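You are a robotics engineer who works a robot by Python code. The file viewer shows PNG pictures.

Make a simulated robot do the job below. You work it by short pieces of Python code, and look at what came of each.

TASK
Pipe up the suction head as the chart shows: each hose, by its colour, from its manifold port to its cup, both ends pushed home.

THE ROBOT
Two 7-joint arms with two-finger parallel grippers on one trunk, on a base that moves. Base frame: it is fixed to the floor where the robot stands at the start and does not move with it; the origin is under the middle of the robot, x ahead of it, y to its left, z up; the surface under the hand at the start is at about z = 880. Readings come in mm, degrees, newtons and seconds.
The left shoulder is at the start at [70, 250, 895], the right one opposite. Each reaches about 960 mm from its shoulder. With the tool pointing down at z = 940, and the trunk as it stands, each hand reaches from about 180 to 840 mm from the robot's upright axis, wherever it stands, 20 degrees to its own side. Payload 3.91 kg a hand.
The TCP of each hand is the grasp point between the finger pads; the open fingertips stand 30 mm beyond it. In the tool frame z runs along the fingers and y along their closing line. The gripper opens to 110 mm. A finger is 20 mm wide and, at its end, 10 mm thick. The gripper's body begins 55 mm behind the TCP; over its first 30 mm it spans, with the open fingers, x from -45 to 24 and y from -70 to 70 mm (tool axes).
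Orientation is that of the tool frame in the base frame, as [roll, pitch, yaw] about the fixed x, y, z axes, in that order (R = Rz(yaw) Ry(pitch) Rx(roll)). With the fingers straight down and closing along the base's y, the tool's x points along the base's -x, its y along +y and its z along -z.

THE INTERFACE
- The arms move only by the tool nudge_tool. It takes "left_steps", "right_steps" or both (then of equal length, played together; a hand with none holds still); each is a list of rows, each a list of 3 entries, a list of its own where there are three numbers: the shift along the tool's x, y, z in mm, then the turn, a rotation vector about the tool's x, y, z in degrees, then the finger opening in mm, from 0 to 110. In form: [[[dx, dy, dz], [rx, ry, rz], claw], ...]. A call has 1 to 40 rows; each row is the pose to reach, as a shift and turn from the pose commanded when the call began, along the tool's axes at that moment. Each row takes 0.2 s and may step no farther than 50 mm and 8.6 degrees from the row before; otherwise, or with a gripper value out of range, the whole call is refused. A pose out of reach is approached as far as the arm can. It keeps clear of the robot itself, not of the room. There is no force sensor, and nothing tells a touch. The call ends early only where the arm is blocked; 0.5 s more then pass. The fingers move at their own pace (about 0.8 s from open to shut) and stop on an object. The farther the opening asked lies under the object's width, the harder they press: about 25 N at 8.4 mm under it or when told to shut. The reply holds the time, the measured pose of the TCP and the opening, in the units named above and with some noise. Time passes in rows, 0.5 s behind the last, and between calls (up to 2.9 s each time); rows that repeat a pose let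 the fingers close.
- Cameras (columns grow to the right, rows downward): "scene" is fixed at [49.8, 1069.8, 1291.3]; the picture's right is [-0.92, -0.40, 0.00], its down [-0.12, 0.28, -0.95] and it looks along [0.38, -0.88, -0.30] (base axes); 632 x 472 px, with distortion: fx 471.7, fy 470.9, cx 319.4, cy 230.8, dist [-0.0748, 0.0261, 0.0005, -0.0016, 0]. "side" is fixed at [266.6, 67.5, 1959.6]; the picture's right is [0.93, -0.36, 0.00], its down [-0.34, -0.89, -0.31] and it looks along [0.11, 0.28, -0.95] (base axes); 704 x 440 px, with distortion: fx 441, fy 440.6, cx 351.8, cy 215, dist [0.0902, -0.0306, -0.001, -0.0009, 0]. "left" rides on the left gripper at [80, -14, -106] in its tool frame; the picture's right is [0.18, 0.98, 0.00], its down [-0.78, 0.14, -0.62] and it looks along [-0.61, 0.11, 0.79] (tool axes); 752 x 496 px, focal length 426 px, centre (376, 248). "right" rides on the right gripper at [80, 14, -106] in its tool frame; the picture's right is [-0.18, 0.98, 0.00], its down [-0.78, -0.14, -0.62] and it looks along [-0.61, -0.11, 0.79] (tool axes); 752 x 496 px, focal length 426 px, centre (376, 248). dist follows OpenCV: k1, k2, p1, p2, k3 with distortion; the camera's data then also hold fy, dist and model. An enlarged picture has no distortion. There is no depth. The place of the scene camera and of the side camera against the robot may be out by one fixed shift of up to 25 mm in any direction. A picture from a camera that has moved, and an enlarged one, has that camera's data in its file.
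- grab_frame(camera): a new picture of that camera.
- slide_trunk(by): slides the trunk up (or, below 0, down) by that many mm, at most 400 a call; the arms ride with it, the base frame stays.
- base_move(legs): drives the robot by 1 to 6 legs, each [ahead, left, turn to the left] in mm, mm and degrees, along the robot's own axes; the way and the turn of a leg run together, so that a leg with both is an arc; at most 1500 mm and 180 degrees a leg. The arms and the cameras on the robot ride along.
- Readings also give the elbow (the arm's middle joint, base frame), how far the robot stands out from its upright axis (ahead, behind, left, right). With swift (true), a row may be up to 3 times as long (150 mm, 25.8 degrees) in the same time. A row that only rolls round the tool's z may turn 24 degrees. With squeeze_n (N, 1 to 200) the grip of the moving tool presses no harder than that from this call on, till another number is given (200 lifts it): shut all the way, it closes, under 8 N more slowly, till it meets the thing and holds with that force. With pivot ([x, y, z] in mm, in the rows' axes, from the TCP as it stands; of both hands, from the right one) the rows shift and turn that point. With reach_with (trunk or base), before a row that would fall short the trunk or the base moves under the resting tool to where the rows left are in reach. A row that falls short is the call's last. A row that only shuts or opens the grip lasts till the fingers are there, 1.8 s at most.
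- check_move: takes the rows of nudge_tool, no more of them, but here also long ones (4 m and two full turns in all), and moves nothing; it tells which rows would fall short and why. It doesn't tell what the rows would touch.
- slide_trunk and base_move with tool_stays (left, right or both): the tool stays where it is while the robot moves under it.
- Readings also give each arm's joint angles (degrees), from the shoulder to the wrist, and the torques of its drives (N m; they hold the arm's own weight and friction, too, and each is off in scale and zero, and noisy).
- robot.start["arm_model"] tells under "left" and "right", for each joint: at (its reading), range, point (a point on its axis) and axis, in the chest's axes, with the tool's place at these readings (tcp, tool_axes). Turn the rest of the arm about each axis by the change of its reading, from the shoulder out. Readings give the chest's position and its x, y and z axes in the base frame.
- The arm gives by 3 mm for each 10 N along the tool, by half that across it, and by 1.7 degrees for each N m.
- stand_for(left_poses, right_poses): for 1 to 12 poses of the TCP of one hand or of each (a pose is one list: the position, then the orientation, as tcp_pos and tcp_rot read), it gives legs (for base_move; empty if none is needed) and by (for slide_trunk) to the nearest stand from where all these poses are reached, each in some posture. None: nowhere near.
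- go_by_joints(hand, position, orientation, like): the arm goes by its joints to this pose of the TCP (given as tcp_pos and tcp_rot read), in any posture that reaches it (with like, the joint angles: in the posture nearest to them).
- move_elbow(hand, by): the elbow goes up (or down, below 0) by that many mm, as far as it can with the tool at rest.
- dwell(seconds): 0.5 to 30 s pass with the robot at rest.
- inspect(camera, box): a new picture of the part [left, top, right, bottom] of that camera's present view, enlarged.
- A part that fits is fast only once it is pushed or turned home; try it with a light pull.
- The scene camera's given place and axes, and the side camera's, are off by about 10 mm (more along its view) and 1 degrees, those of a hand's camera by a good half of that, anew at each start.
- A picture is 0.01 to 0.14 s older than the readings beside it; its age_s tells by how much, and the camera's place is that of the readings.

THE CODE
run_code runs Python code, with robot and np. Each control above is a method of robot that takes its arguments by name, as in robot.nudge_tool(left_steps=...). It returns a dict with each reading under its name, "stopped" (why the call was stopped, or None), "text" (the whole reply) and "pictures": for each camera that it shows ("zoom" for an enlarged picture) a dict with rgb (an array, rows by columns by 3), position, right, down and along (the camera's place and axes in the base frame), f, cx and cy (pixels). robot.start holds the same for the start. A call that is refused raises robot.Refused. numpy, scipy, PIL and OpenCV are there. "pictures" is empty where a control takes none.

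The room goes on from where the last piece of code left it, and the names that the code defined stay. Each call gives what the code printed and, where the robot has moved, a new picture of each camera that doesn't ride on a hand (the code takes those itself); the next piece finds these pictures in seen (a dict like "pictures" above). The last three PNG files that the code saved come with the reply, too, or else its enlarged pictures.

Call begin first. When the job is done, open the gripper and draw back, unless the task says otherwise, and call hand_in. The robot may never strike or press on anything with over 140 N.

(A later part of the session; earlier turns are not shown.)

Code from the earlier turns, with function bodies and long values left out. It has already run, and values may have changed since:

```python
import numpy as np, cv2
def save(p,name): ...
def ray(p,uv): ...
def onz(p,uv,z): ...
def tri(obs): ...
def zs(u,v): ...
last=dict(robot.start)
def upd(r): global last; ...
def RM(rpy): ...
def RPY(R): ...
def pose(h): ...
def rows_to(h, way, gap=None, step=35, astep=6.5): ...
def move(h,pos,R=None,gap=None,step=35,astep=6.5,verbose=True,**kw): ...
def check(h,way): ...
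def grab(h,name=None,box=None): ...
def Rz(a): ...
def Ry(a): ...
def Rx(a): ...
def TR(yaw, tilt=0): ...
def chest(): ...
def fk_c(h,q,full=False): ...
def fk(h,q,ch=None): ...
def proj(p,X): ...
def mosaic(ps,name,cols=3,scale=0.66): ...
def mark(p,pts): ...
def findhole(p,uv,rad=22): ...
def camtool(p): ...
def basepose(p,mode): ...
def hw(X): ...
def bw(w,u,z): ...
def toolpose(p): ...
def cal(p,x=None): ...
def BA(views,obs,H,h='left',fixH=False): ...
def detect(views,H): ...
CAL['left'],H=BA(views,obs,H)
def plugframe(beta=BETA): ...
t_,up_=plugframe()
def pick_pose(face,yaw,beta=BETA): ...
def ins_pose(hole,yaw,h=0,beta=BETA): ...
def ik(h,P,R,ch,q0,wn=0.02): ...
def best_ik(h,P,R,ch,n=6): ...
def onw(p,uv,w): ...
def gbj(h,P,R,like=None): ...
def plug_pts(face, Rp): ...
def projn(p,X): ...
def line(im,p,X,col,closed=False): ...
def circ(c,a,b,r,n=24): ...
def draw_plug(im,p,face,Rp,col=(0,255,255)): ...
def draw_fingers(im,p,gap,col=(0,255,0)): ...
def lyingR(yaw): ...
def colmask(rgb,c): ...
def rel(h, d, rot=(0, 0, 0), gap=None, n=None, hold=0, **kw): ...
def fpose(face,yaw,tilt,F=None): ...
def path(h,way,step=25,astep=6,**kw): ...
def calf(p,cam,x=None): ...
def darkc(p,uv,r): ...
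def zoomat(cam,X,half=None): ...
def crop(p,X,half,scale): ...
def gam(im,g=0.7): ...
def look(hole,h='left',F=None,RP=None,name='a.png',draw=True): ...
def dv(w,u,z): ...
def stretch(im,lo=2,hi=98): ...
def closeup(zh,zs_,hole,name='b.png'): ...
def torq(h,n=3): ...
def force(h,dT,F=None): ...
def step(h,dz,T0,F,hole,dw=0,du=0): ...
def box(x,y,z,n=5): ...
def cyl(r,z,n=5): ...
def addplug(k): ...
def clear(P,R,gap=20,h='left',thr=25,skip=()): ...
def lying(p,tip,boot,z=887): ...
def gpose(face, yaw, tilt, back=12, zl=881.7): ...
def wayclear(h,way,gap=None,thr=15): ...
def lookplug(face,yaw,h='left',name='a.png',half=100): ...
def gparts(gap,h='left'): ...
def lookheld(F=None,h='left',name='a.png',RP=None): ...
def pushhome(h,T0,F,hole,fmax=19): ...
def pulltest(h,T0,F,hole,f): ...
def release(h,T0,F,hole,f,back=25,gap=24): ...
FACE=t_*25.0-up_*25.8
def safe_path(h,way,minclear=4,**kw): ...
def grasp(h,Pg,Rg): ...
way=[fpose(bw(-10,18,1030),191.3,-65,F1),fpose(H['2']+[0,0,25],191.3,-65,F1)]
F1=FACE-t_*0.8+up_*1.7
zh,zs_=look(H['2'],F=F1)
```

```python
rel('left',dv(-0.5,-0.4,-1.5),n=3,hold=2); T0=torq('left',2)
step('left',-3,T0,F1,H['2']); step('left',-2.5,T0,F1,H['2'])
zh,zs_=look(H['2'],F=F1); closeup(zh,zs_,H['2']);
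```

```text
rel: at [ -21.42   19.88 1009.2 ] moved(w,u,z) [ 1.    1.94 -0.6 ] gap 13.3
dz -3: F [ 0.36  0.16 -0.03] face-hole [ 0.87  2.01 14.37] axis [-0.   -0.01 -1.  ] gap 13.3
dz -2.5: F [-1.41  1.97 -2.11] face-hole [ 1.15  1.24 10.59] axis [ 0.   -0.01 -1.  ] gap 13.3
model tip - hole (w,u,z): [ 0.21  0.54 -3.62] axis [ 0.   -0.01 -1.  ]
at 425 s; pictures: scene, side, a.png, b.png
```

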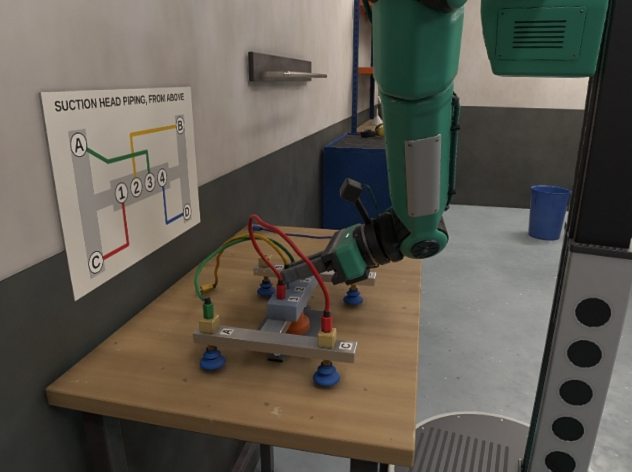

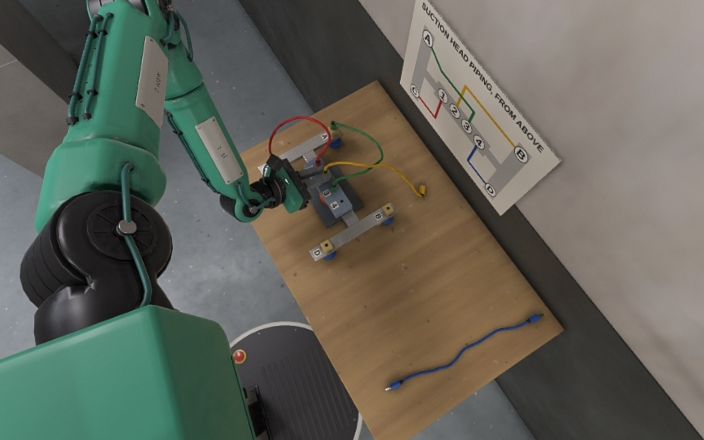

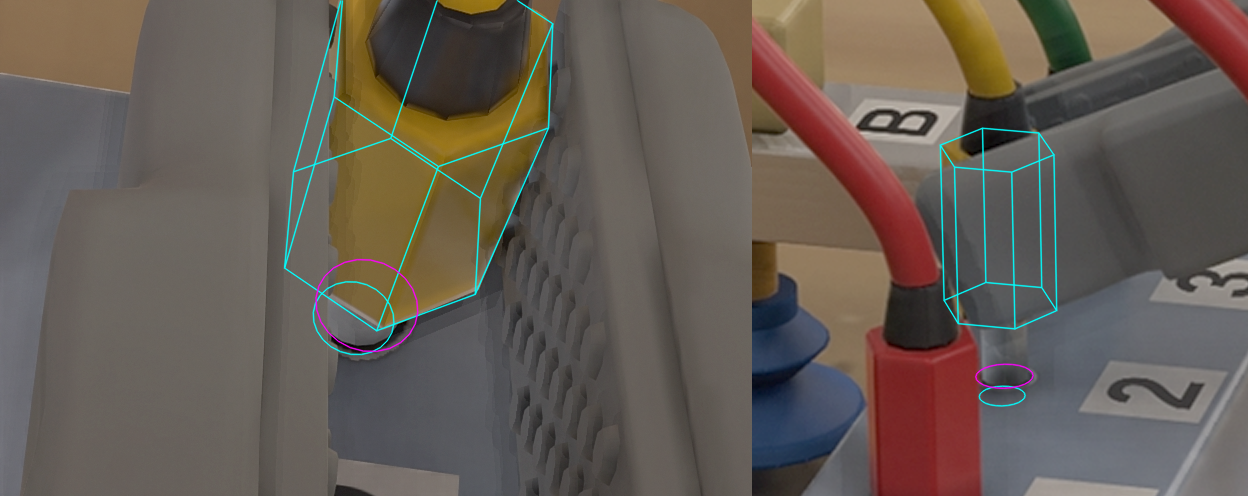

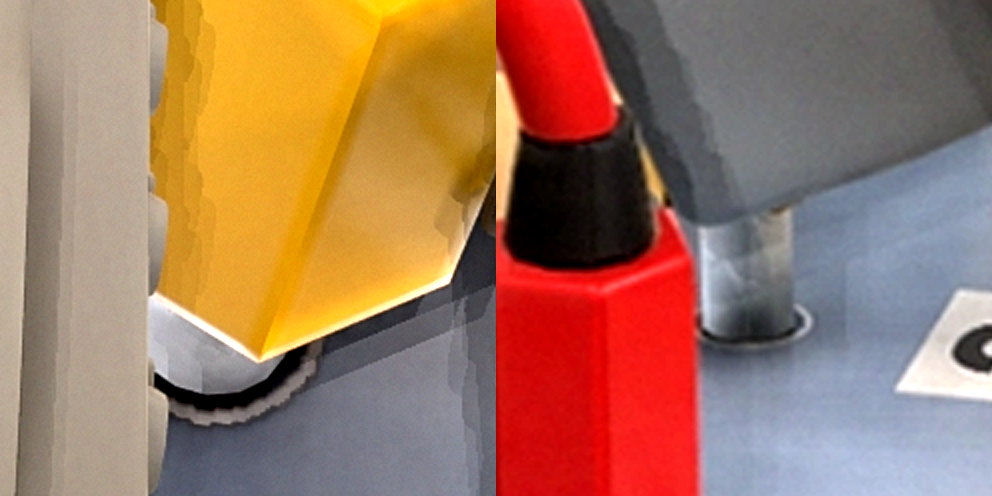

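```python
f,d=pushhome('left',T0,F1,H['2'])
zh,zs_=look(H['2'],F=F1,draw=False,name='a.png')
if d[2]<2.8:
    f,d=pulltest('left',T0,F1,H['2'],f); zh,zs_=look(H['2'],F=F1,draw=False,name='b.png')
```

```text
dz -2.5: F [-0.38  2.39 -3.5 ] face-hole [ 1.05  0.24 10.19] axis [ 0.   -0.01 -1.  ] gap 13.3
dz -2.5: F [-1.58  1.97 -3.47] face-hole [1.39 1.26 6.54] axis [ 0.01 -0.01 -1.  ] gap 13.3
dz -2.5: F [-1.66  1.68 -6.95] face-hole [ 1.   -0.07  6.12] axis [ 0.01 -0.01 -1.  ] gap 13.3
dz -2.5: F [ -0.11   1.45 -11.16] face-hole [ 2.75 -0.5   3.91] axis [ 0.01 -0.01 -1.  ] gap 13.3
dz -2.5: F [ 0.04  0.75 -9.21] face-hole [ 0.1  -1.27  2.2 ] axis [ 0.01  0.   -1.  ] gap 13.3
dz -2.5: F [  0.55   1.73 -12.47] face-hole [ 0.89 -0.36 -0.61] axis [ 0.02 -0.   -1.  ] gap 13.3
dz -2.5: F [  0.37   0.79 -17.14] face-hole [ 0.94 -0.32 -0.64] axis [ 0.02  0.   -1.  ] gap 13.3
dz -2.5: F [ -0.65  -0.4  -22.09] face-hole [ 1.67  0.57 -0.17] axis [ 0.03  0.   -1.  ] gap 13.3
model tip - hole (w,u,z): [  1.52   0.16 -15.09] axis [ 0.03 -0.   -1.  ]
dz 8.3: F [-2.62  2.54 -2.71] face-hole [ 1.67  0.51 -0.14] axis [ 0.01 -0.   -1.  ] gap 13.3
dz 2: F [-2.75  3.59  4.96] face-hole [ 1.71 -0.54 -1.39] axis [ 0. -0. -1.] gap 13.3
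dz 2: F [-3.53  3.64  7.74] face-hole [ 1.79 -0.56 -1.33] axis [-0. -0. -1.] gap 13.3
model tip - hole (w,u,z): [  1.43  -0.1  -16.12] axis [-0. -0. -1.]
at 446 s; pictures: scene, side, a.png, b.png
```

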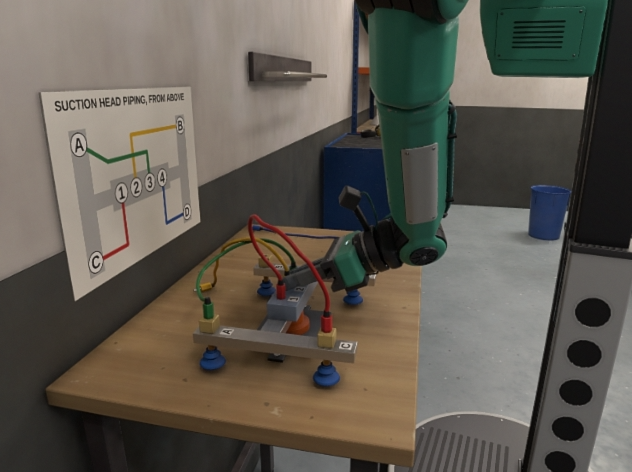

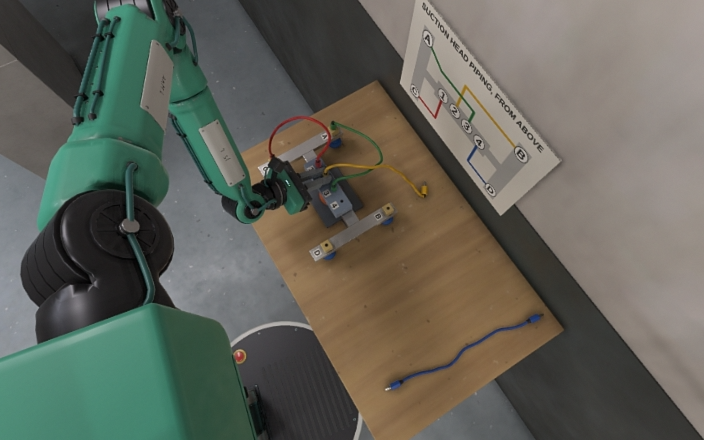

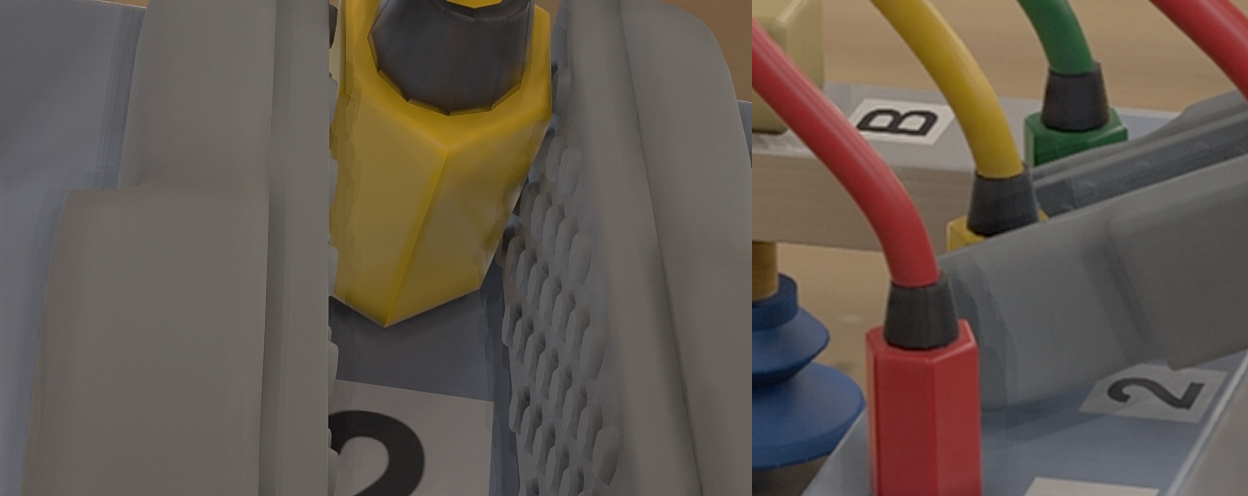

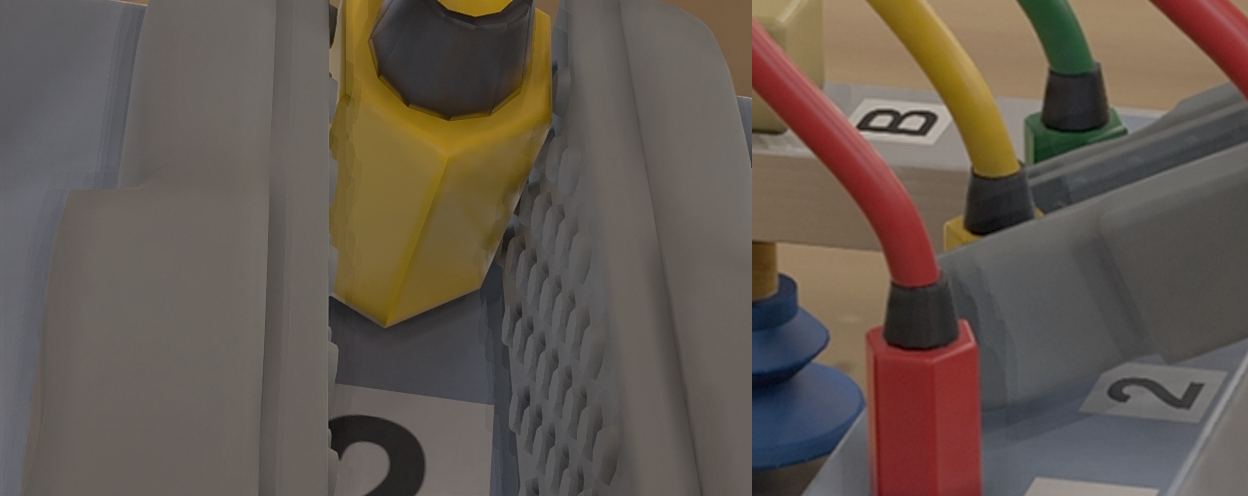

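```python
release('left',T0,F1,H['2'],f,gap=22); addplug('2')
sd=zoomat('side',bw(205,-110,887)); save(sd,'b.png'); save(zoomat('scene',H['2']+[0,0,15]),'a.png'); save(zoomat('left',H['2']+[0,0,10],130),'c.png')
```

```text
dz -2.9: F [-2.82  3.43  1.85] face-hole [ 1.66 -0.56 -1.35] axis [ 0. -0. -1.] gap 13.3
rel: at [-23.38  19.76 993.  ] moved(w,u,z) [-1.16  2.37  2.2 ] gap 22.6
rel: at [ -46.68   19.02 1009.6 ] moved(w,u,z) [-23.3   -0.75  16.6 ] gap 22.6
rel: at [ -65.     19.72 1046.7 ] moved(w,u,z) [-18.32   0.7   37.1 ] gap 22.6
at 451 s; pictures: scene, side, b.png, a.png, c.png
```

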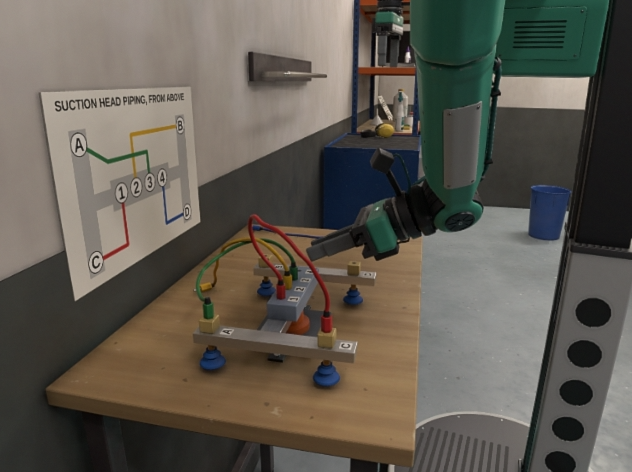

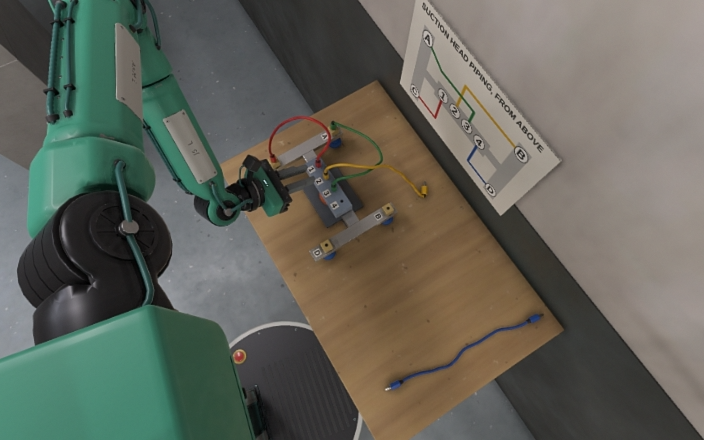

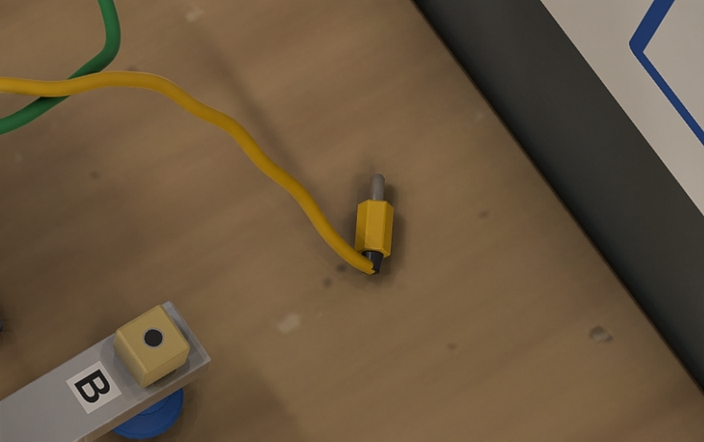

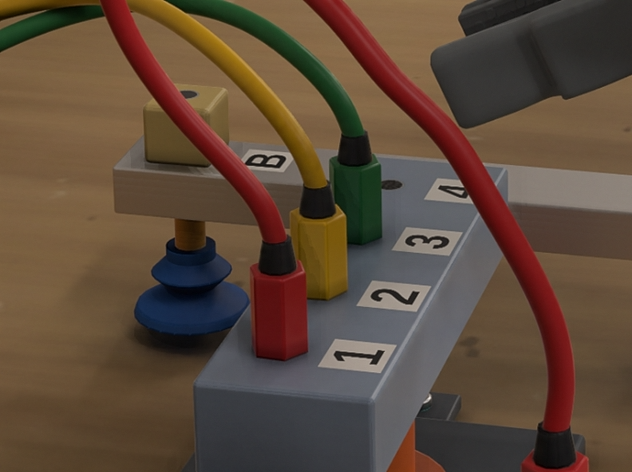

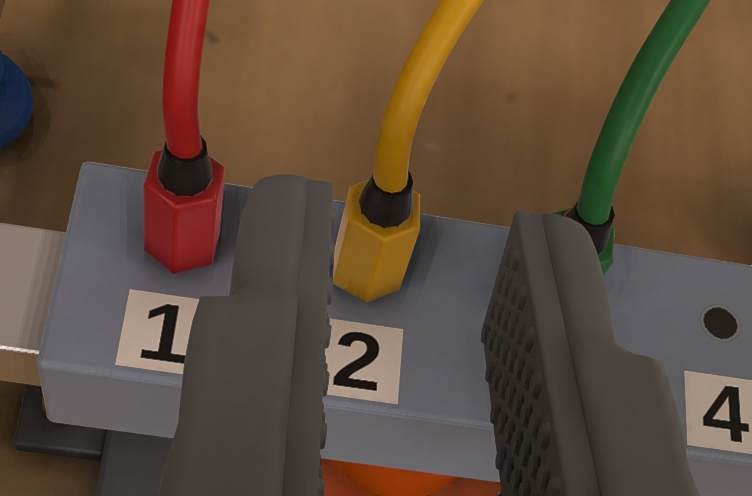

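```python
face,yaw=lying(sd,(378,175),(373,273))
Pg,Rg=pick_pose(face,yaw); print(clear(Pg,Rg,22))
way=[(bw(-90,-60,1080),TR(215,-45)),(bw(20,-200,1100),TR(280,-10)),(bw(110,-230,1070),TR(350,0)),(bw(170,-170,1020),TR(yaw,10)),(Pg+[0,0,70],Rg)]
print(wayclear('left',way,thr=25)); print(check('left',way+[(Pg,Rg)]))
```

```text
face [ 218.07 -110.56  887.  ] yaw 63.5 len 44.70600196160799
[(np.float64(1.4), 'fing', 'table'), (np.float64(20.2), 'rail', 'chart'), (np.float64(24.2), 'body', 'blkB')]
[(19.9, 'rail', 'chart')]
left hand would fall short: row 4, 5, 6 (row 4: joint 3, 7 at its end (1 is at the shoulder); short by 15.0 mm and 43.0 degrees; another posture of the arm reaches the last pose; with reach_with the robot looks for a place from which the rows are in reach)
at 451 s; pictures: scene, side
```

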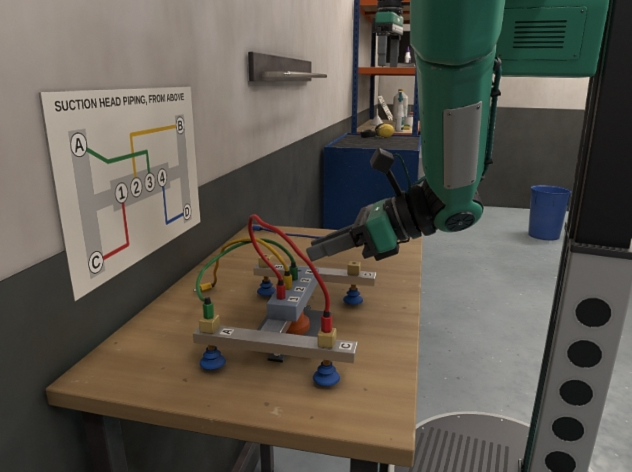

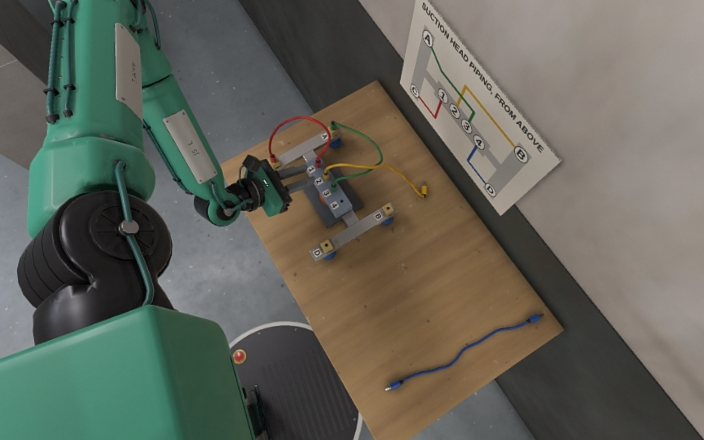

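```python
safe_path('left',way[:3])
print(hw(last['left_elbow']))
for q0 in ([38,45,-65,80,40,-83,120],[10,20,-20,80,20,-90,100]):
    q,e,m=ik('left',Pg,Rg,chest(),np.array(q0,float),wn=0.1); print(q,e,m,hw(fk('left',q)[2][3]))
print(check('left',way[3:]+[(Pg,Rg)]))
```

```text
left at [ 110.22 -232.3  1069.4 ] err [-0.66  2.21  0.6 ] [-0.12 -0.08  0.  ] gap 22.6 q [ 44.  46. -66. 103.  58. -86.  42.]
[ -77.83   89.18 1293.7 ]
[ 27.27  31.36 -48.04  72.76  16.69 -76.84  97.82] 0.011933830775647095 38.15717991212598 [-128.57   19.03 1196.29]
[ 24.04  28.5  -40.66  72.76  12.09 -77.92  93.53] 0.01945487972627114 37.08402938794596 [-143.83    5.71 1180.07]
every row is in reach
at 457 s; pictures: scene, side
```

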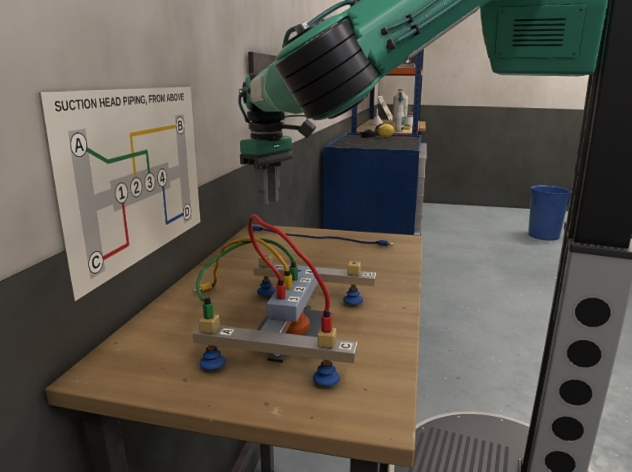

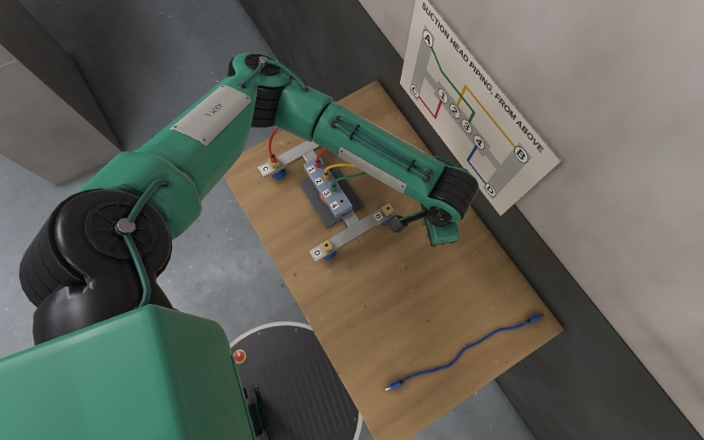

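```python
safe_path('left',way[3:],step=15); upd(robot.dwell(seconds=0.5))
q=lookplug(face,yaw,half=130); q1=q
save(zoomat('scene',bw(200,-110,920),60),'b.png')
```

```text
left at [ 201.63 -129.52  983.  ] err [ 1.26 -0.56 -0.2 ] [-0.18  0.09  0.01] gap 22.6 q [ 37.  41. -61.  85.  28. -83. 106.]
at 462 s; pictures: scene, side, a.png, b.png
```

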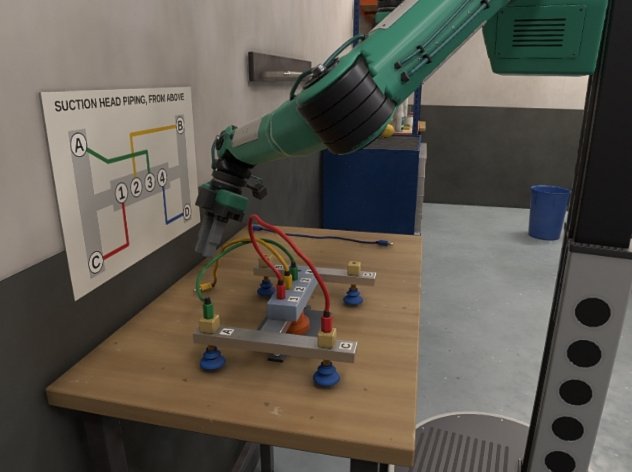

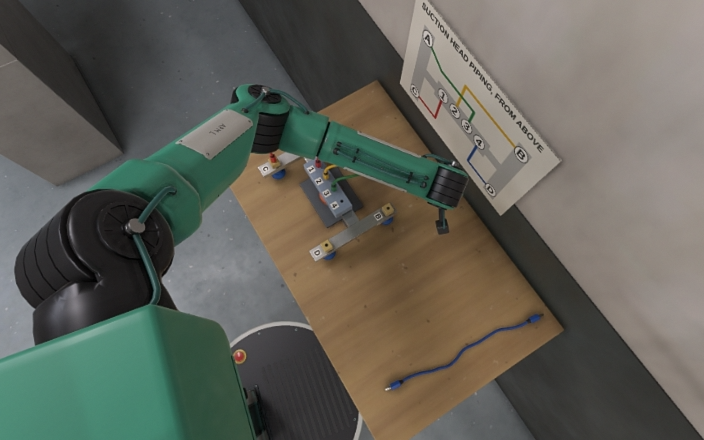

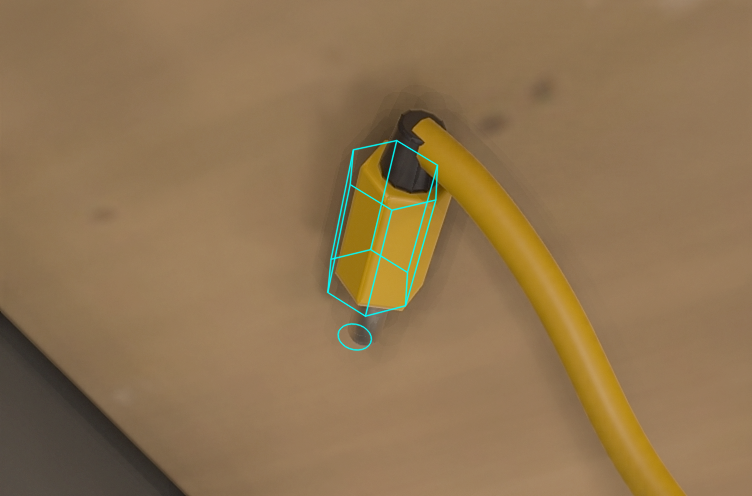

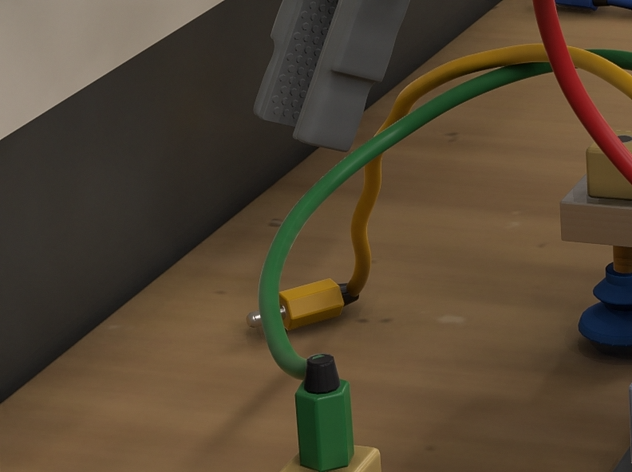

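```python
from scipy.interpolate import splprep,splev
hp=np.array([(425,128),(470,178),(520,235),(560,305),(600,390),(630,455),(660,495)],float)
tck,_=splprep(hp.T,s=0); hl=np.array(splev(np.linspace(0,1,400),tck)).T
face=face+Rz(yaw)@[-1.0,1.6,0]
Pg,Rg=pick_pose(face,yaw)
for uv in [(362,263),(350,255),(337,243),(325,230),(312,212),(300,195),(265,165)]:
    best=None
    for z_ in np.arange(884,1000,0.5):
        X=onz(sd,uv,z_); d=np.linalg.norm(hl-proj(q1,X),axis=1).min()
        if best is None or d<best[0]: best=(d,X)
    print(uv,round(best[0],1),'plug frame',Rz(-yaw)@(best[1]-face),'tool',Rg.T@(best[1]-Pg))
```

```text
(362, 263) 10.9 plug frame [-24.18   2.82  -3.  ] tool [11.43  2.82 26.45]
(350, 255) 5.3 plug frame [-21.08   8.07  -3.  ] tool [ 8.62  8.07 27.76]
(337, 243) 7.1 plug frame [-16.21  13.84  -3.  ] tool [ 4.21 13.84 29.82]
(325, 230) 5.5 plug frame [-34.97  26.99  58.  ] tool [ -4.58  26.99 -33.39]
(312, 212) 5.9 plug frame [-24.14  31.51  49.  ] tool [-10.58  31.51 -20.66]
(300, 195) 6.9 plug frame [-13.35  35.67  39.5 ] tool [-16.35  35.67  -7.49]
(265, 165) 13.4 plug frame [ 1.17 50.1  33.  ] tool [-26.76  50.1    4.54]
at 462 s; pictures: none, as the robot has not moved
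```

```python
sc=zoomat('scene',bw(200,-110,920),60)
sp=np.array([(373,270),(350,255),(325,230),(300,195),(265,165),(235,125),(190,100),(140,78),(80,83),(20,85)],float)
tck,_=splprep(sp.T,s=0); sl=np.array(splev(np.linspace(0,1,600),tck)).T
HOSE=[]
for uv in [(355,293),(360,282),(363,270),(360,240),(362,215),(373,185),(375,160),(392,115),(410,88)]:
    o,dd=ray(sc,uv); best=None
    for s_ in np.arange(650,950,0.5):
        X=o+dd*s_; d=np.linalg.norm(sl-proj(sd,X),axis=1).min()
        if best is None or d<best[0]: best=(d,X)
    HOSE.append(best[1]); print(uv,round(best[0],1),'plug frame',Rz(-yaw)@(best[1]-face),'tool',Rg.T@(best[1]-Pg),'hand px',round(np.linalg.norm(hl-proj(q1,best[1]),axis=1).min(),1))
```

```text
(355, 293) 0.2 plug frame [ 26.   110.2   53.25] tool [-57.82 110.2   -3.32] hand px 362.3
(360, 282) 0.3 plug frame [ 24.29 111.02  57.06] tool [-57.88 111.02  -7.5 ] hand px 382.8
(363, 270) 0.4 plug frame [ 22.46 110.2   60.63] tool [-57.74 110.2  -11.51] hand px 395.5
(360, 240) 0.1 plug frame [-17.83  29.46  33.91] tool [-9.93 29.46 -4.32] hand px 12.2
(362, 215) 0.1 plug frame [-8.53 50.94 53.33] tool [-26.56  50.94 -17.99] hand px 83.4
(373, 185) 0.0 plug frame [-13.36  51.65  63.98] tool [-26.68  51.65 -29.68] hand px 135.0
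(375, 160) 0.1 plug frame [ 1.93 84.29 87.28] tool [-50.38  84.29 -44.34] hand px 421.3
(392, 115) 0.2 plug frame [ -4.53  86.51 102.91] tool [-51.14  86.51 -61.24] hand px 531.9
(410, 88) 0.1 plug frame [ -5.34  99.08 116.03] tool [-55.95  99.08 -73.47] hand px 683.6
at 462 s; pictures: 677_zoom.png
```

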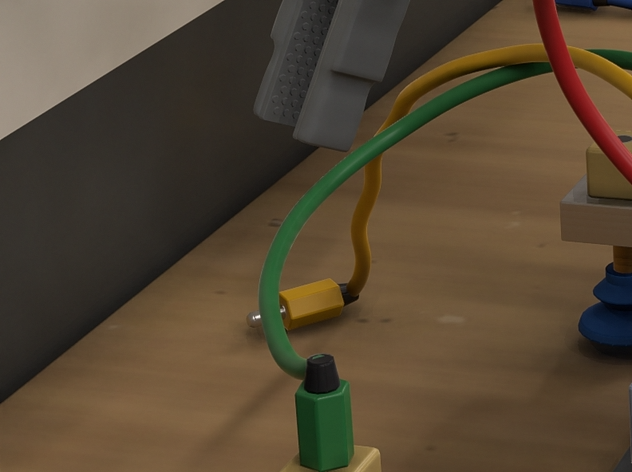

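```python
Pg,Rg=gpose(face,yaw,13,back=0.5); print(clear(Pg,Rg,22))
f2=bw(192,-182,887); y2=302; P2,R2=gpose(f2,y2,13,back=0.5); print(clear(P2,R2,22),clear(*pick_pose(f2,y2),24))
side=Rz(yaw)@[0,-1.5,0]; fw=Rz(yaw)@[1,0,0]
safe_path('left',[(Pg+[0,0,50]+side+fw*4,Rg),(Pg+[0,0,14]+side+fw*2,Rg)],step=10); upd(robot.dwell(seconds=0.5))
q=lookplug(face,yaw,half=110); save(zoomat('scene',bw(200,-110,920),60),'b.png')
```

```text
[(np.float64(1.7), 'fing', 'table'), (np.float64(3.0), 'rail', 'chart'), (np.float64(3.7), 'body', 'chart'), (np.float64(9.9), 'rail', 'wall'), (np.float64(11.7), 'body', 'wall')]
[(np.float64(1.7), 'fing', 'table'), (np.float64(23.6), 'body', 'chart'), (np.float64(23.7), 'cam', 'greenloop'), (np.float64(24.6), 'rail', 'chart')] [(np.float64(-2.1), 'wrist', 'greenloop'), (np.float64(1.4), 'fing', 'table'), (np.float64(5.3), 'cam', 'greenloop'), (np.float64(12.6), 'rail', 'blkB'), (np.float64(14.1), 'rail', 'barB'), (np.float64(16.5), 'body', 'blkB')]
NOT MOVED, clearance: [(-1.7, 'rail', 'chart'), (0.0, 'body', 'chart')]
at 462 s; pictures: scene, side, a.png, b.png
```

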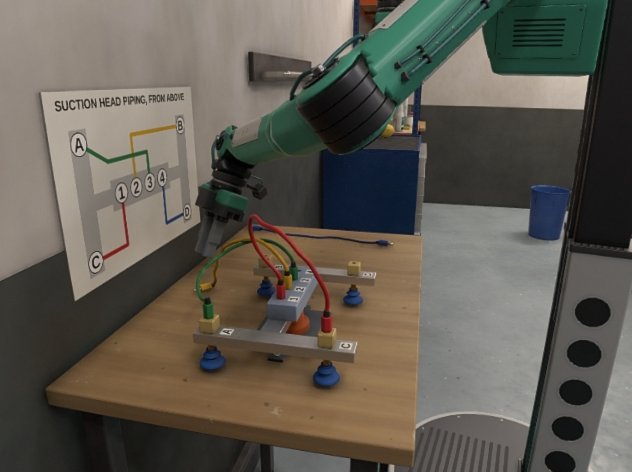

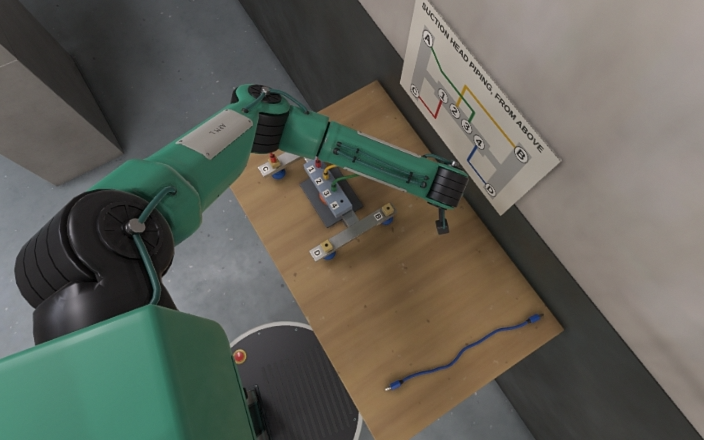

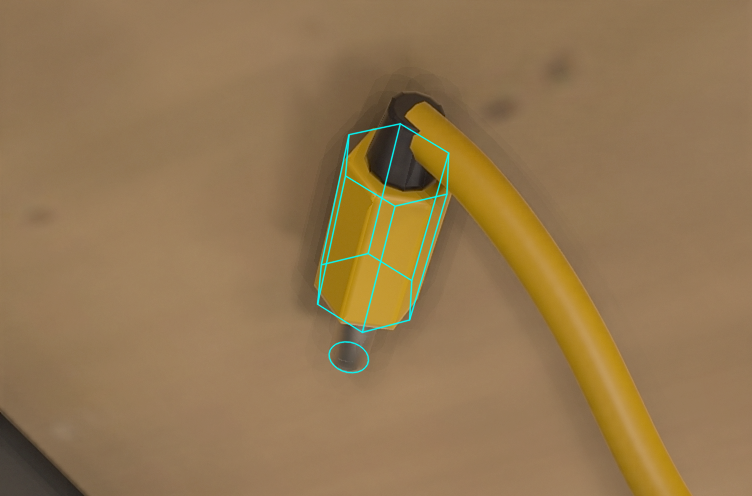

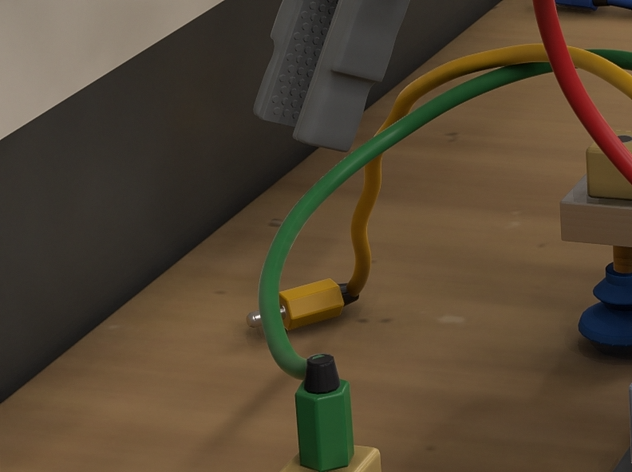

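```python
for tl,dy in [(17,0),(17,-10),(17,-18),(20,-10),(20,-18)]:
    Pg,Rg=gpose(face,yaw+dy,tl,back=1.0); print(tl,dy,[(float(c[0]),)+c[1:] for c in clear(Pg,Rg,22,skip=['table'])],[ (Rg.T@(face+Rz(yaw)@np.array(v)-Pg)).round(0).tolist() for v in [(-24,12,12),(-20,22,22),(-18,29,32)]])
Pg,Rg=gpose(face,yaw-12,18,back=1.0)
safe_path('left',[(Pg+[0,0,50],Rg),(Pg+[0,0,14],Rg)],step=10); upd(robot.dwell(seconds=0.5))
q=lookplug(face,yaw,half=110); save(zoomat('scene',bw(200,-110,920),60),'b.png')
```

```text
17 0 [(7.6, 'rail', 'chart'), (9.2, 'body', 'chart'), (14.2, 'rail', 'wall'), (17.2, 'body', 'wall')] [[18.0, 12.0, 9.0], [12.0, 22.0, 1.0], [7.0, 29.0, -8.0]]
17 -10 [(12.4, 'rail', 'chart'), (15.4, 'body', 'chart'), (18.9, 'rail', 'wall'), (23.4, 'body', 'wall')] [[20.0, 8.0, 9.0], [15.0, 18.0, -0.0], [11.0, 25.0, -9.0]]
17 -18 [(16.9, 'rail', 'chart'), (21.4, 'body', 'chart'), (23.8, 'rail', 'wall')] [[21.0, 4.0, 9.0], [17.0, 15.0, -1.0], [15.0, 22.0, -10.0]]
20 -10 [(15.3, 'rail', 'chart'), (20.2, 'body', 'chart'), (22.6, 'rail', 'wall')] [[19.0, 8.0, 8.0], [14.0, 18.0, -0.0], [10.0, 25.0, -10.0]]
20 -18 [(20.5, 'rail', 'chart')] [[20.0, 4.0, 8.0], [16.0, 15.0, -1.0], [13.0, 22.0, -11.0]]
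left at [ 210.98 -116.4   927.7 ] err [-2.02 -0.54 -0.38] [0.3  0.37 0.06] gap 22.6 q [ 36.  41. -62.  76.  35. -68.  90.]
at 465 s; pictures: scene, side, a.png, b.png
```

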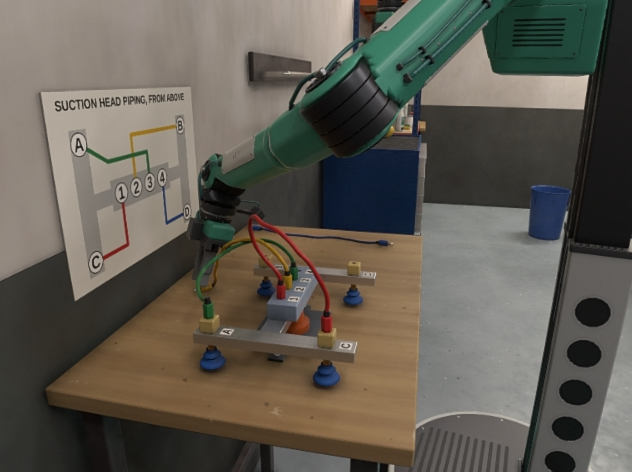

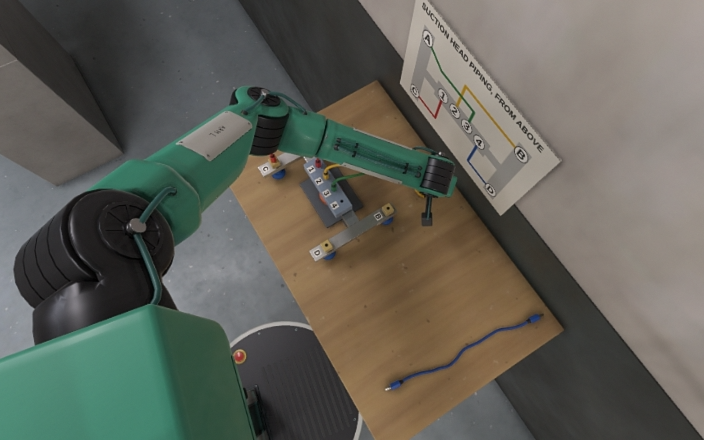

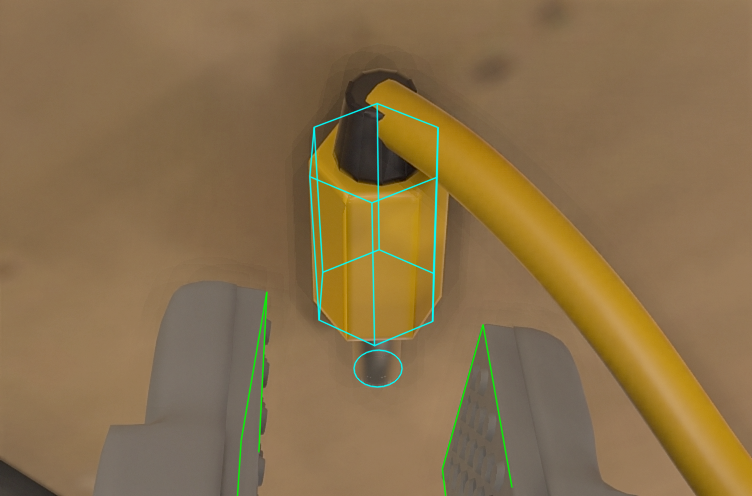

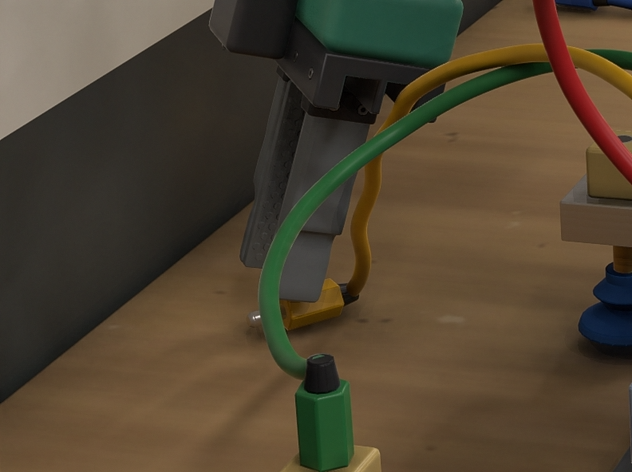

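```python
Pg,Rg=gpose(face,yaw-12,18,back=2.5)
grasp('left',Pg,Rg); q=lookplug(face,yaw,half=110,name='b.png')
f2=bw(193,-188,887); y2=302
def gp(w,u,y,dz): P,R=gpose(bw(w,u,887),y,18,back=2.5); return P+[0,0,dz],R
way=[gp(212,-120,yaw-12,30),gp(212,-160,0,40),gp(200,-182,325,30),gp(193,-188,y2,12),gp(193,-188,y2,0.5)]
print(wayclear('left',way,thr=25)); print(check('left',way))
```

```text
left at [ 208.39 -116.59  918.4 ] err [-0.45 -1.02 -0.08] [-0.22  0.05 -0.02] gap 22.6 q [ 35.  40. -62.  75.  34. -68.  90.]
left at [ 207.84 -118.32  912.5 ] err [-0.25  0.78  0.82] [-0.06 -0.56 -0.04] gap 22.6 q [ 35.  39. -62.  74.  34. -68.  90.]
rel: at [ 206.88 -118.03  913.4 ] moved(w,u,z) [-0.96  0.29  0.9 ] gap 14.1
[(2.2, 'fing', 'table'), (15.5, 'rail', 'chart'), (16.4, 'cam', 'greenloop'), (20.5, 'body', 'chart'), (23.5, 'rail', 'wall')]
every row is in reach
at 468 s; pictures: scene, side, b.png
```

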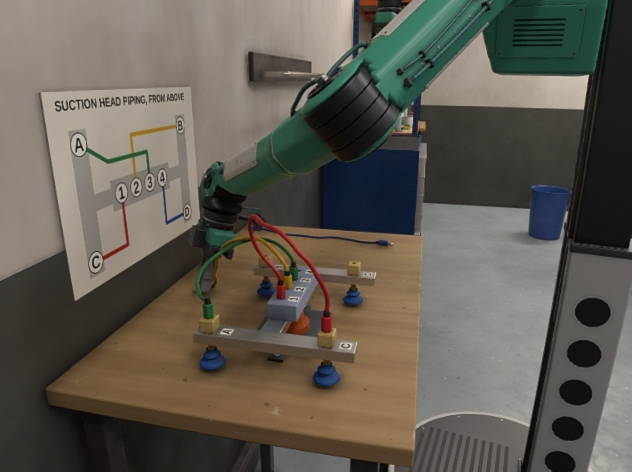

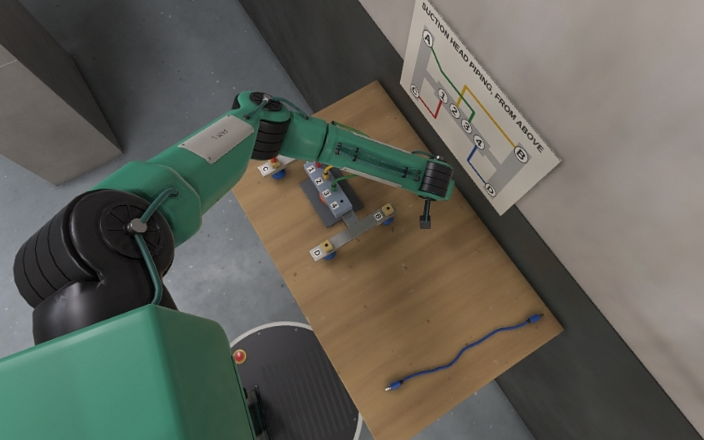

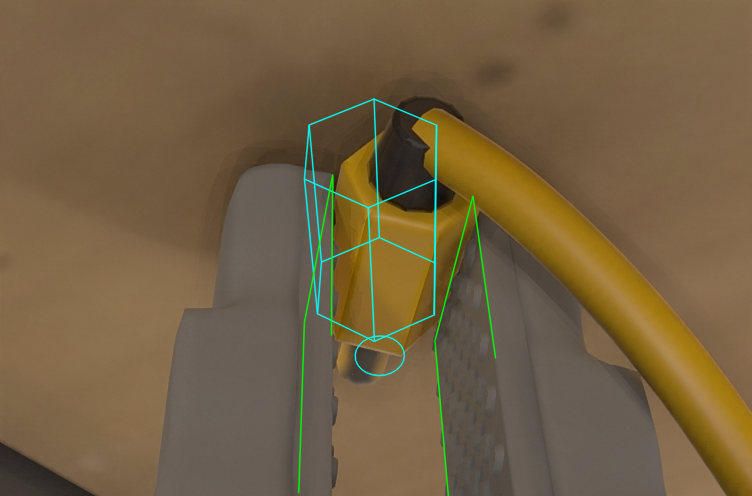

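```python
safe_path('left',way,step=10,astep=5)
save(zoomat('scene',bw(150,-110,950),70),'b.png')
rel('left',[0,0,0],gap=26,hold=2); rel('left',[0,0,50]); upd(robot.dwell(seconds=1))
q=lookplug(f2,y2,half=130); save(zoomat('scene',bw(150,-110,950),70),'c.png')
```

```text
left at [ 191.46 -177.35  913.8 ] err [-2.26 -0.76  0.02] [-0.15  0.24 -0.29] gap 14.1 q [ 44.  44. -79.  73.  74. -44. -32.]
rel: at [ 191.52 -177.57  913.8 ] moved(w,u,z) [ 0.06 -0.22  0.  ] gap 25.9
rel: at [ 189.34 -179.28  965.4 ] moved(w,u,z) [-2.18 -1.71 51.6 ] gap 25.9
at 478 s; pictures: scene, side, b.png, a.png, c.png
```

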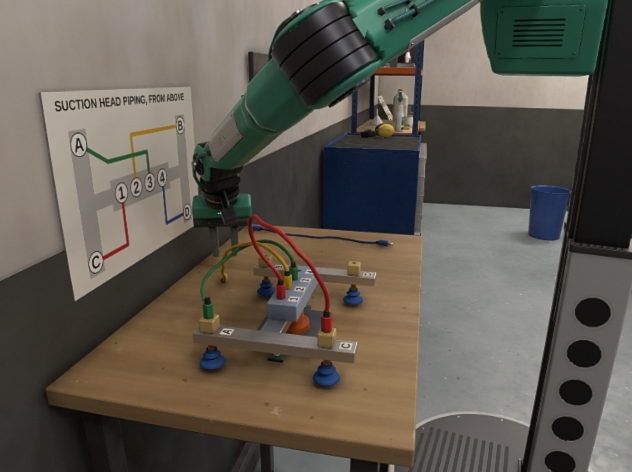

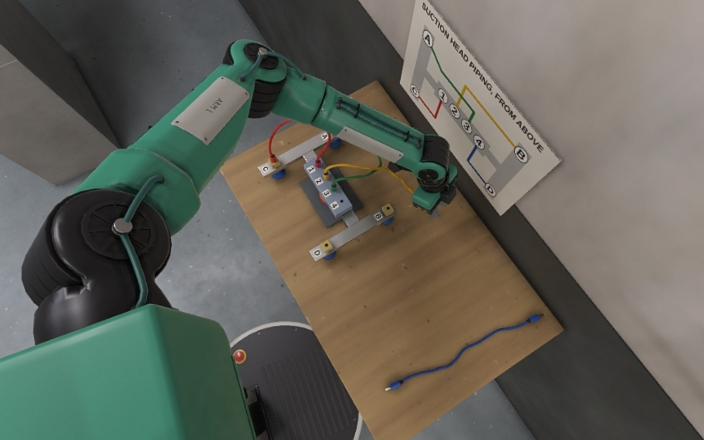

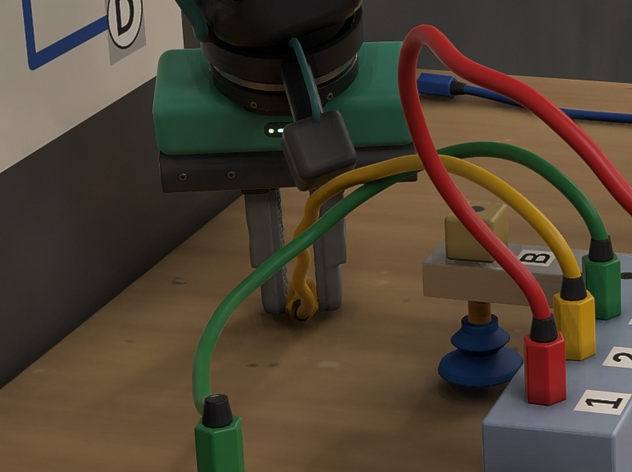

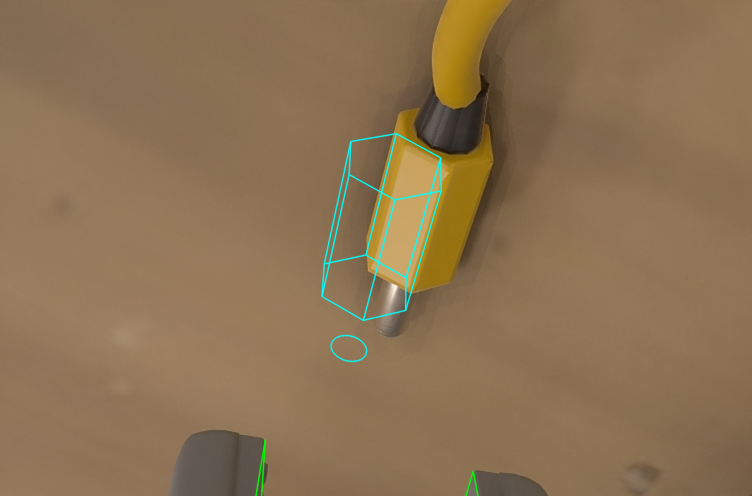

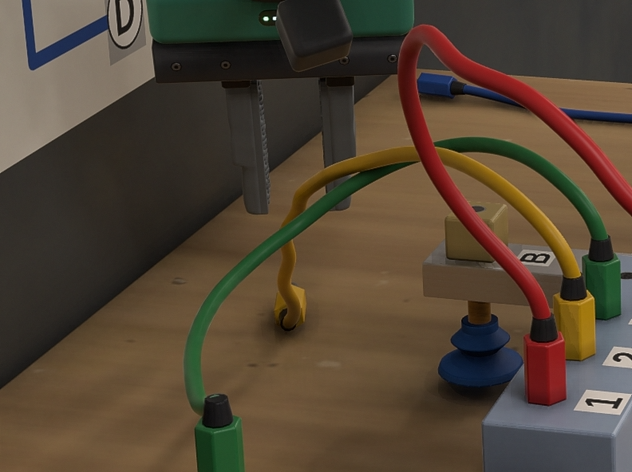

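```python
face,yaw=lying(q,(390,334),(461,90))
Pg,Rg=pick_pose(face,yaw); print(clear(Pg,Rg,26))
safe_path('left',[(Pg+[0,0,40],Rg),(Pg+[0,0,12],Rg)],step=8); upd(robot.dwell(seconds=1))
q=lookplug(face,yaw,half=110); save(zoomat('scene',bw(150,-110,950),70),'c.png')
```

```text
face [ 196.85 -181.03  887.  ] yaw 302.0 len 43.61449208569415
[(np.float64(-1.2), 'wrist', 'greenloop'), (np.float64(1.4), 'fing', 'table'), (np.float64(6.5), 'cam', 'greenloop'), (np.float64(17.3), 'rail', 'barB'), (np.float64(17.4), 'rail', 'blkB'), (np.float64(18.8), 'body', 'blkB')]
left at [ 190.61 -156.08  924.5 ] err [-2.24 -2.04  0.3 ] [-0.21 -0.24  0.42] gap 25.9 q [ 42.  48. -76.  74.  84. -40. -43.]
at 480 s; pictures: scene, side, a.png, c.png
```

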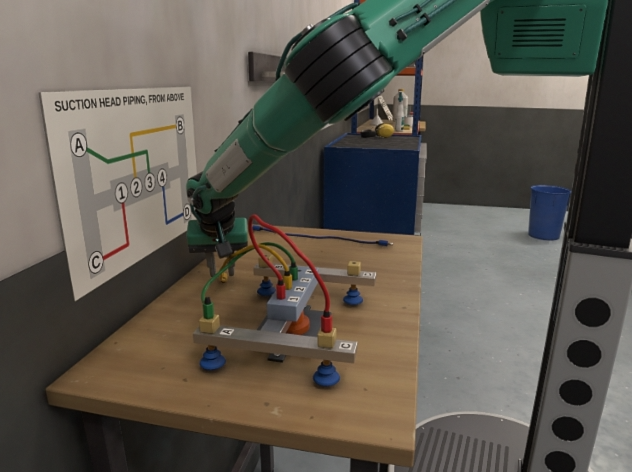

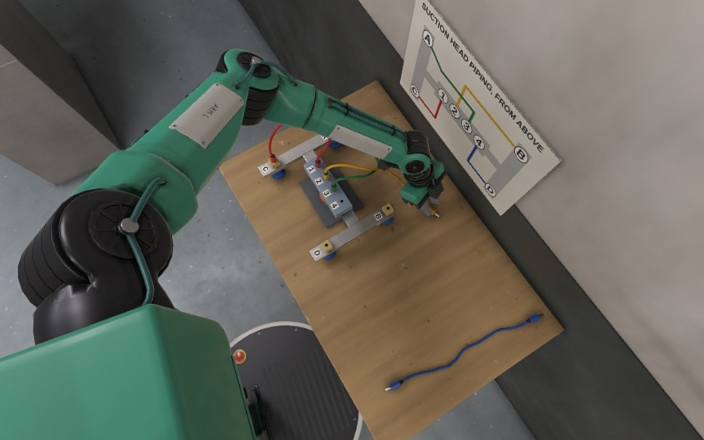

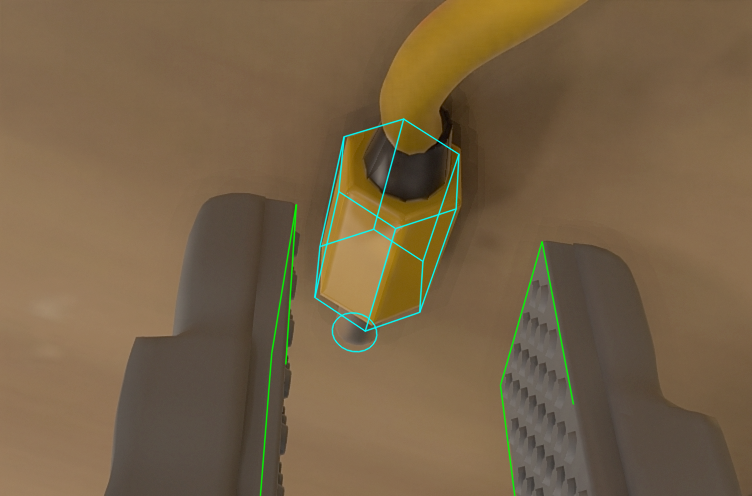

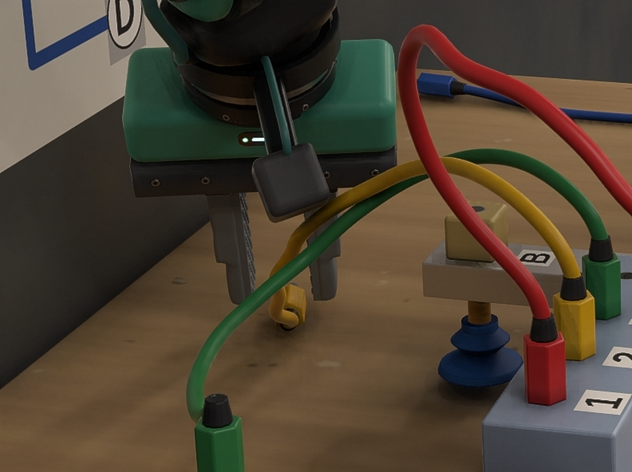

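```python
Pg=Pg+Rz(yaw)@[-0.7,0.3,0]; face=face+Rz(yaw)@[-0.7,0.3,0]
safe_path('left',[(Pg+[0,0,5],Rg)],step=4); safe_path('left',[(Pg,Rg)],step=3); upd(robot.dwell(seconds=0.5))
q=lookplug(face,yaw,half=90,name='b.png'); print(Rz(-yaw)@(q['tool'][0]-Pg))
```

```text
left at [ 188.08 -158.02  918.5 ] err [-0.25  1.11 -0.7 ] [ 0.31 -0.12  0.11] gap 25.9 q [ 41.  48. -76.  73.  84. -39. -43.]
left at [ 188.14 -155.68  912.7 ] err [ 0.15 -1.19  0.1 ] [ 0.07  0.26 -0.5 ] gap 25.9 q [ 41.  48. -76.  73.  84. -38. -43.]
[-1.3  -0.14  0.31]
at 482 s; pictures: scene, side, b.png
```

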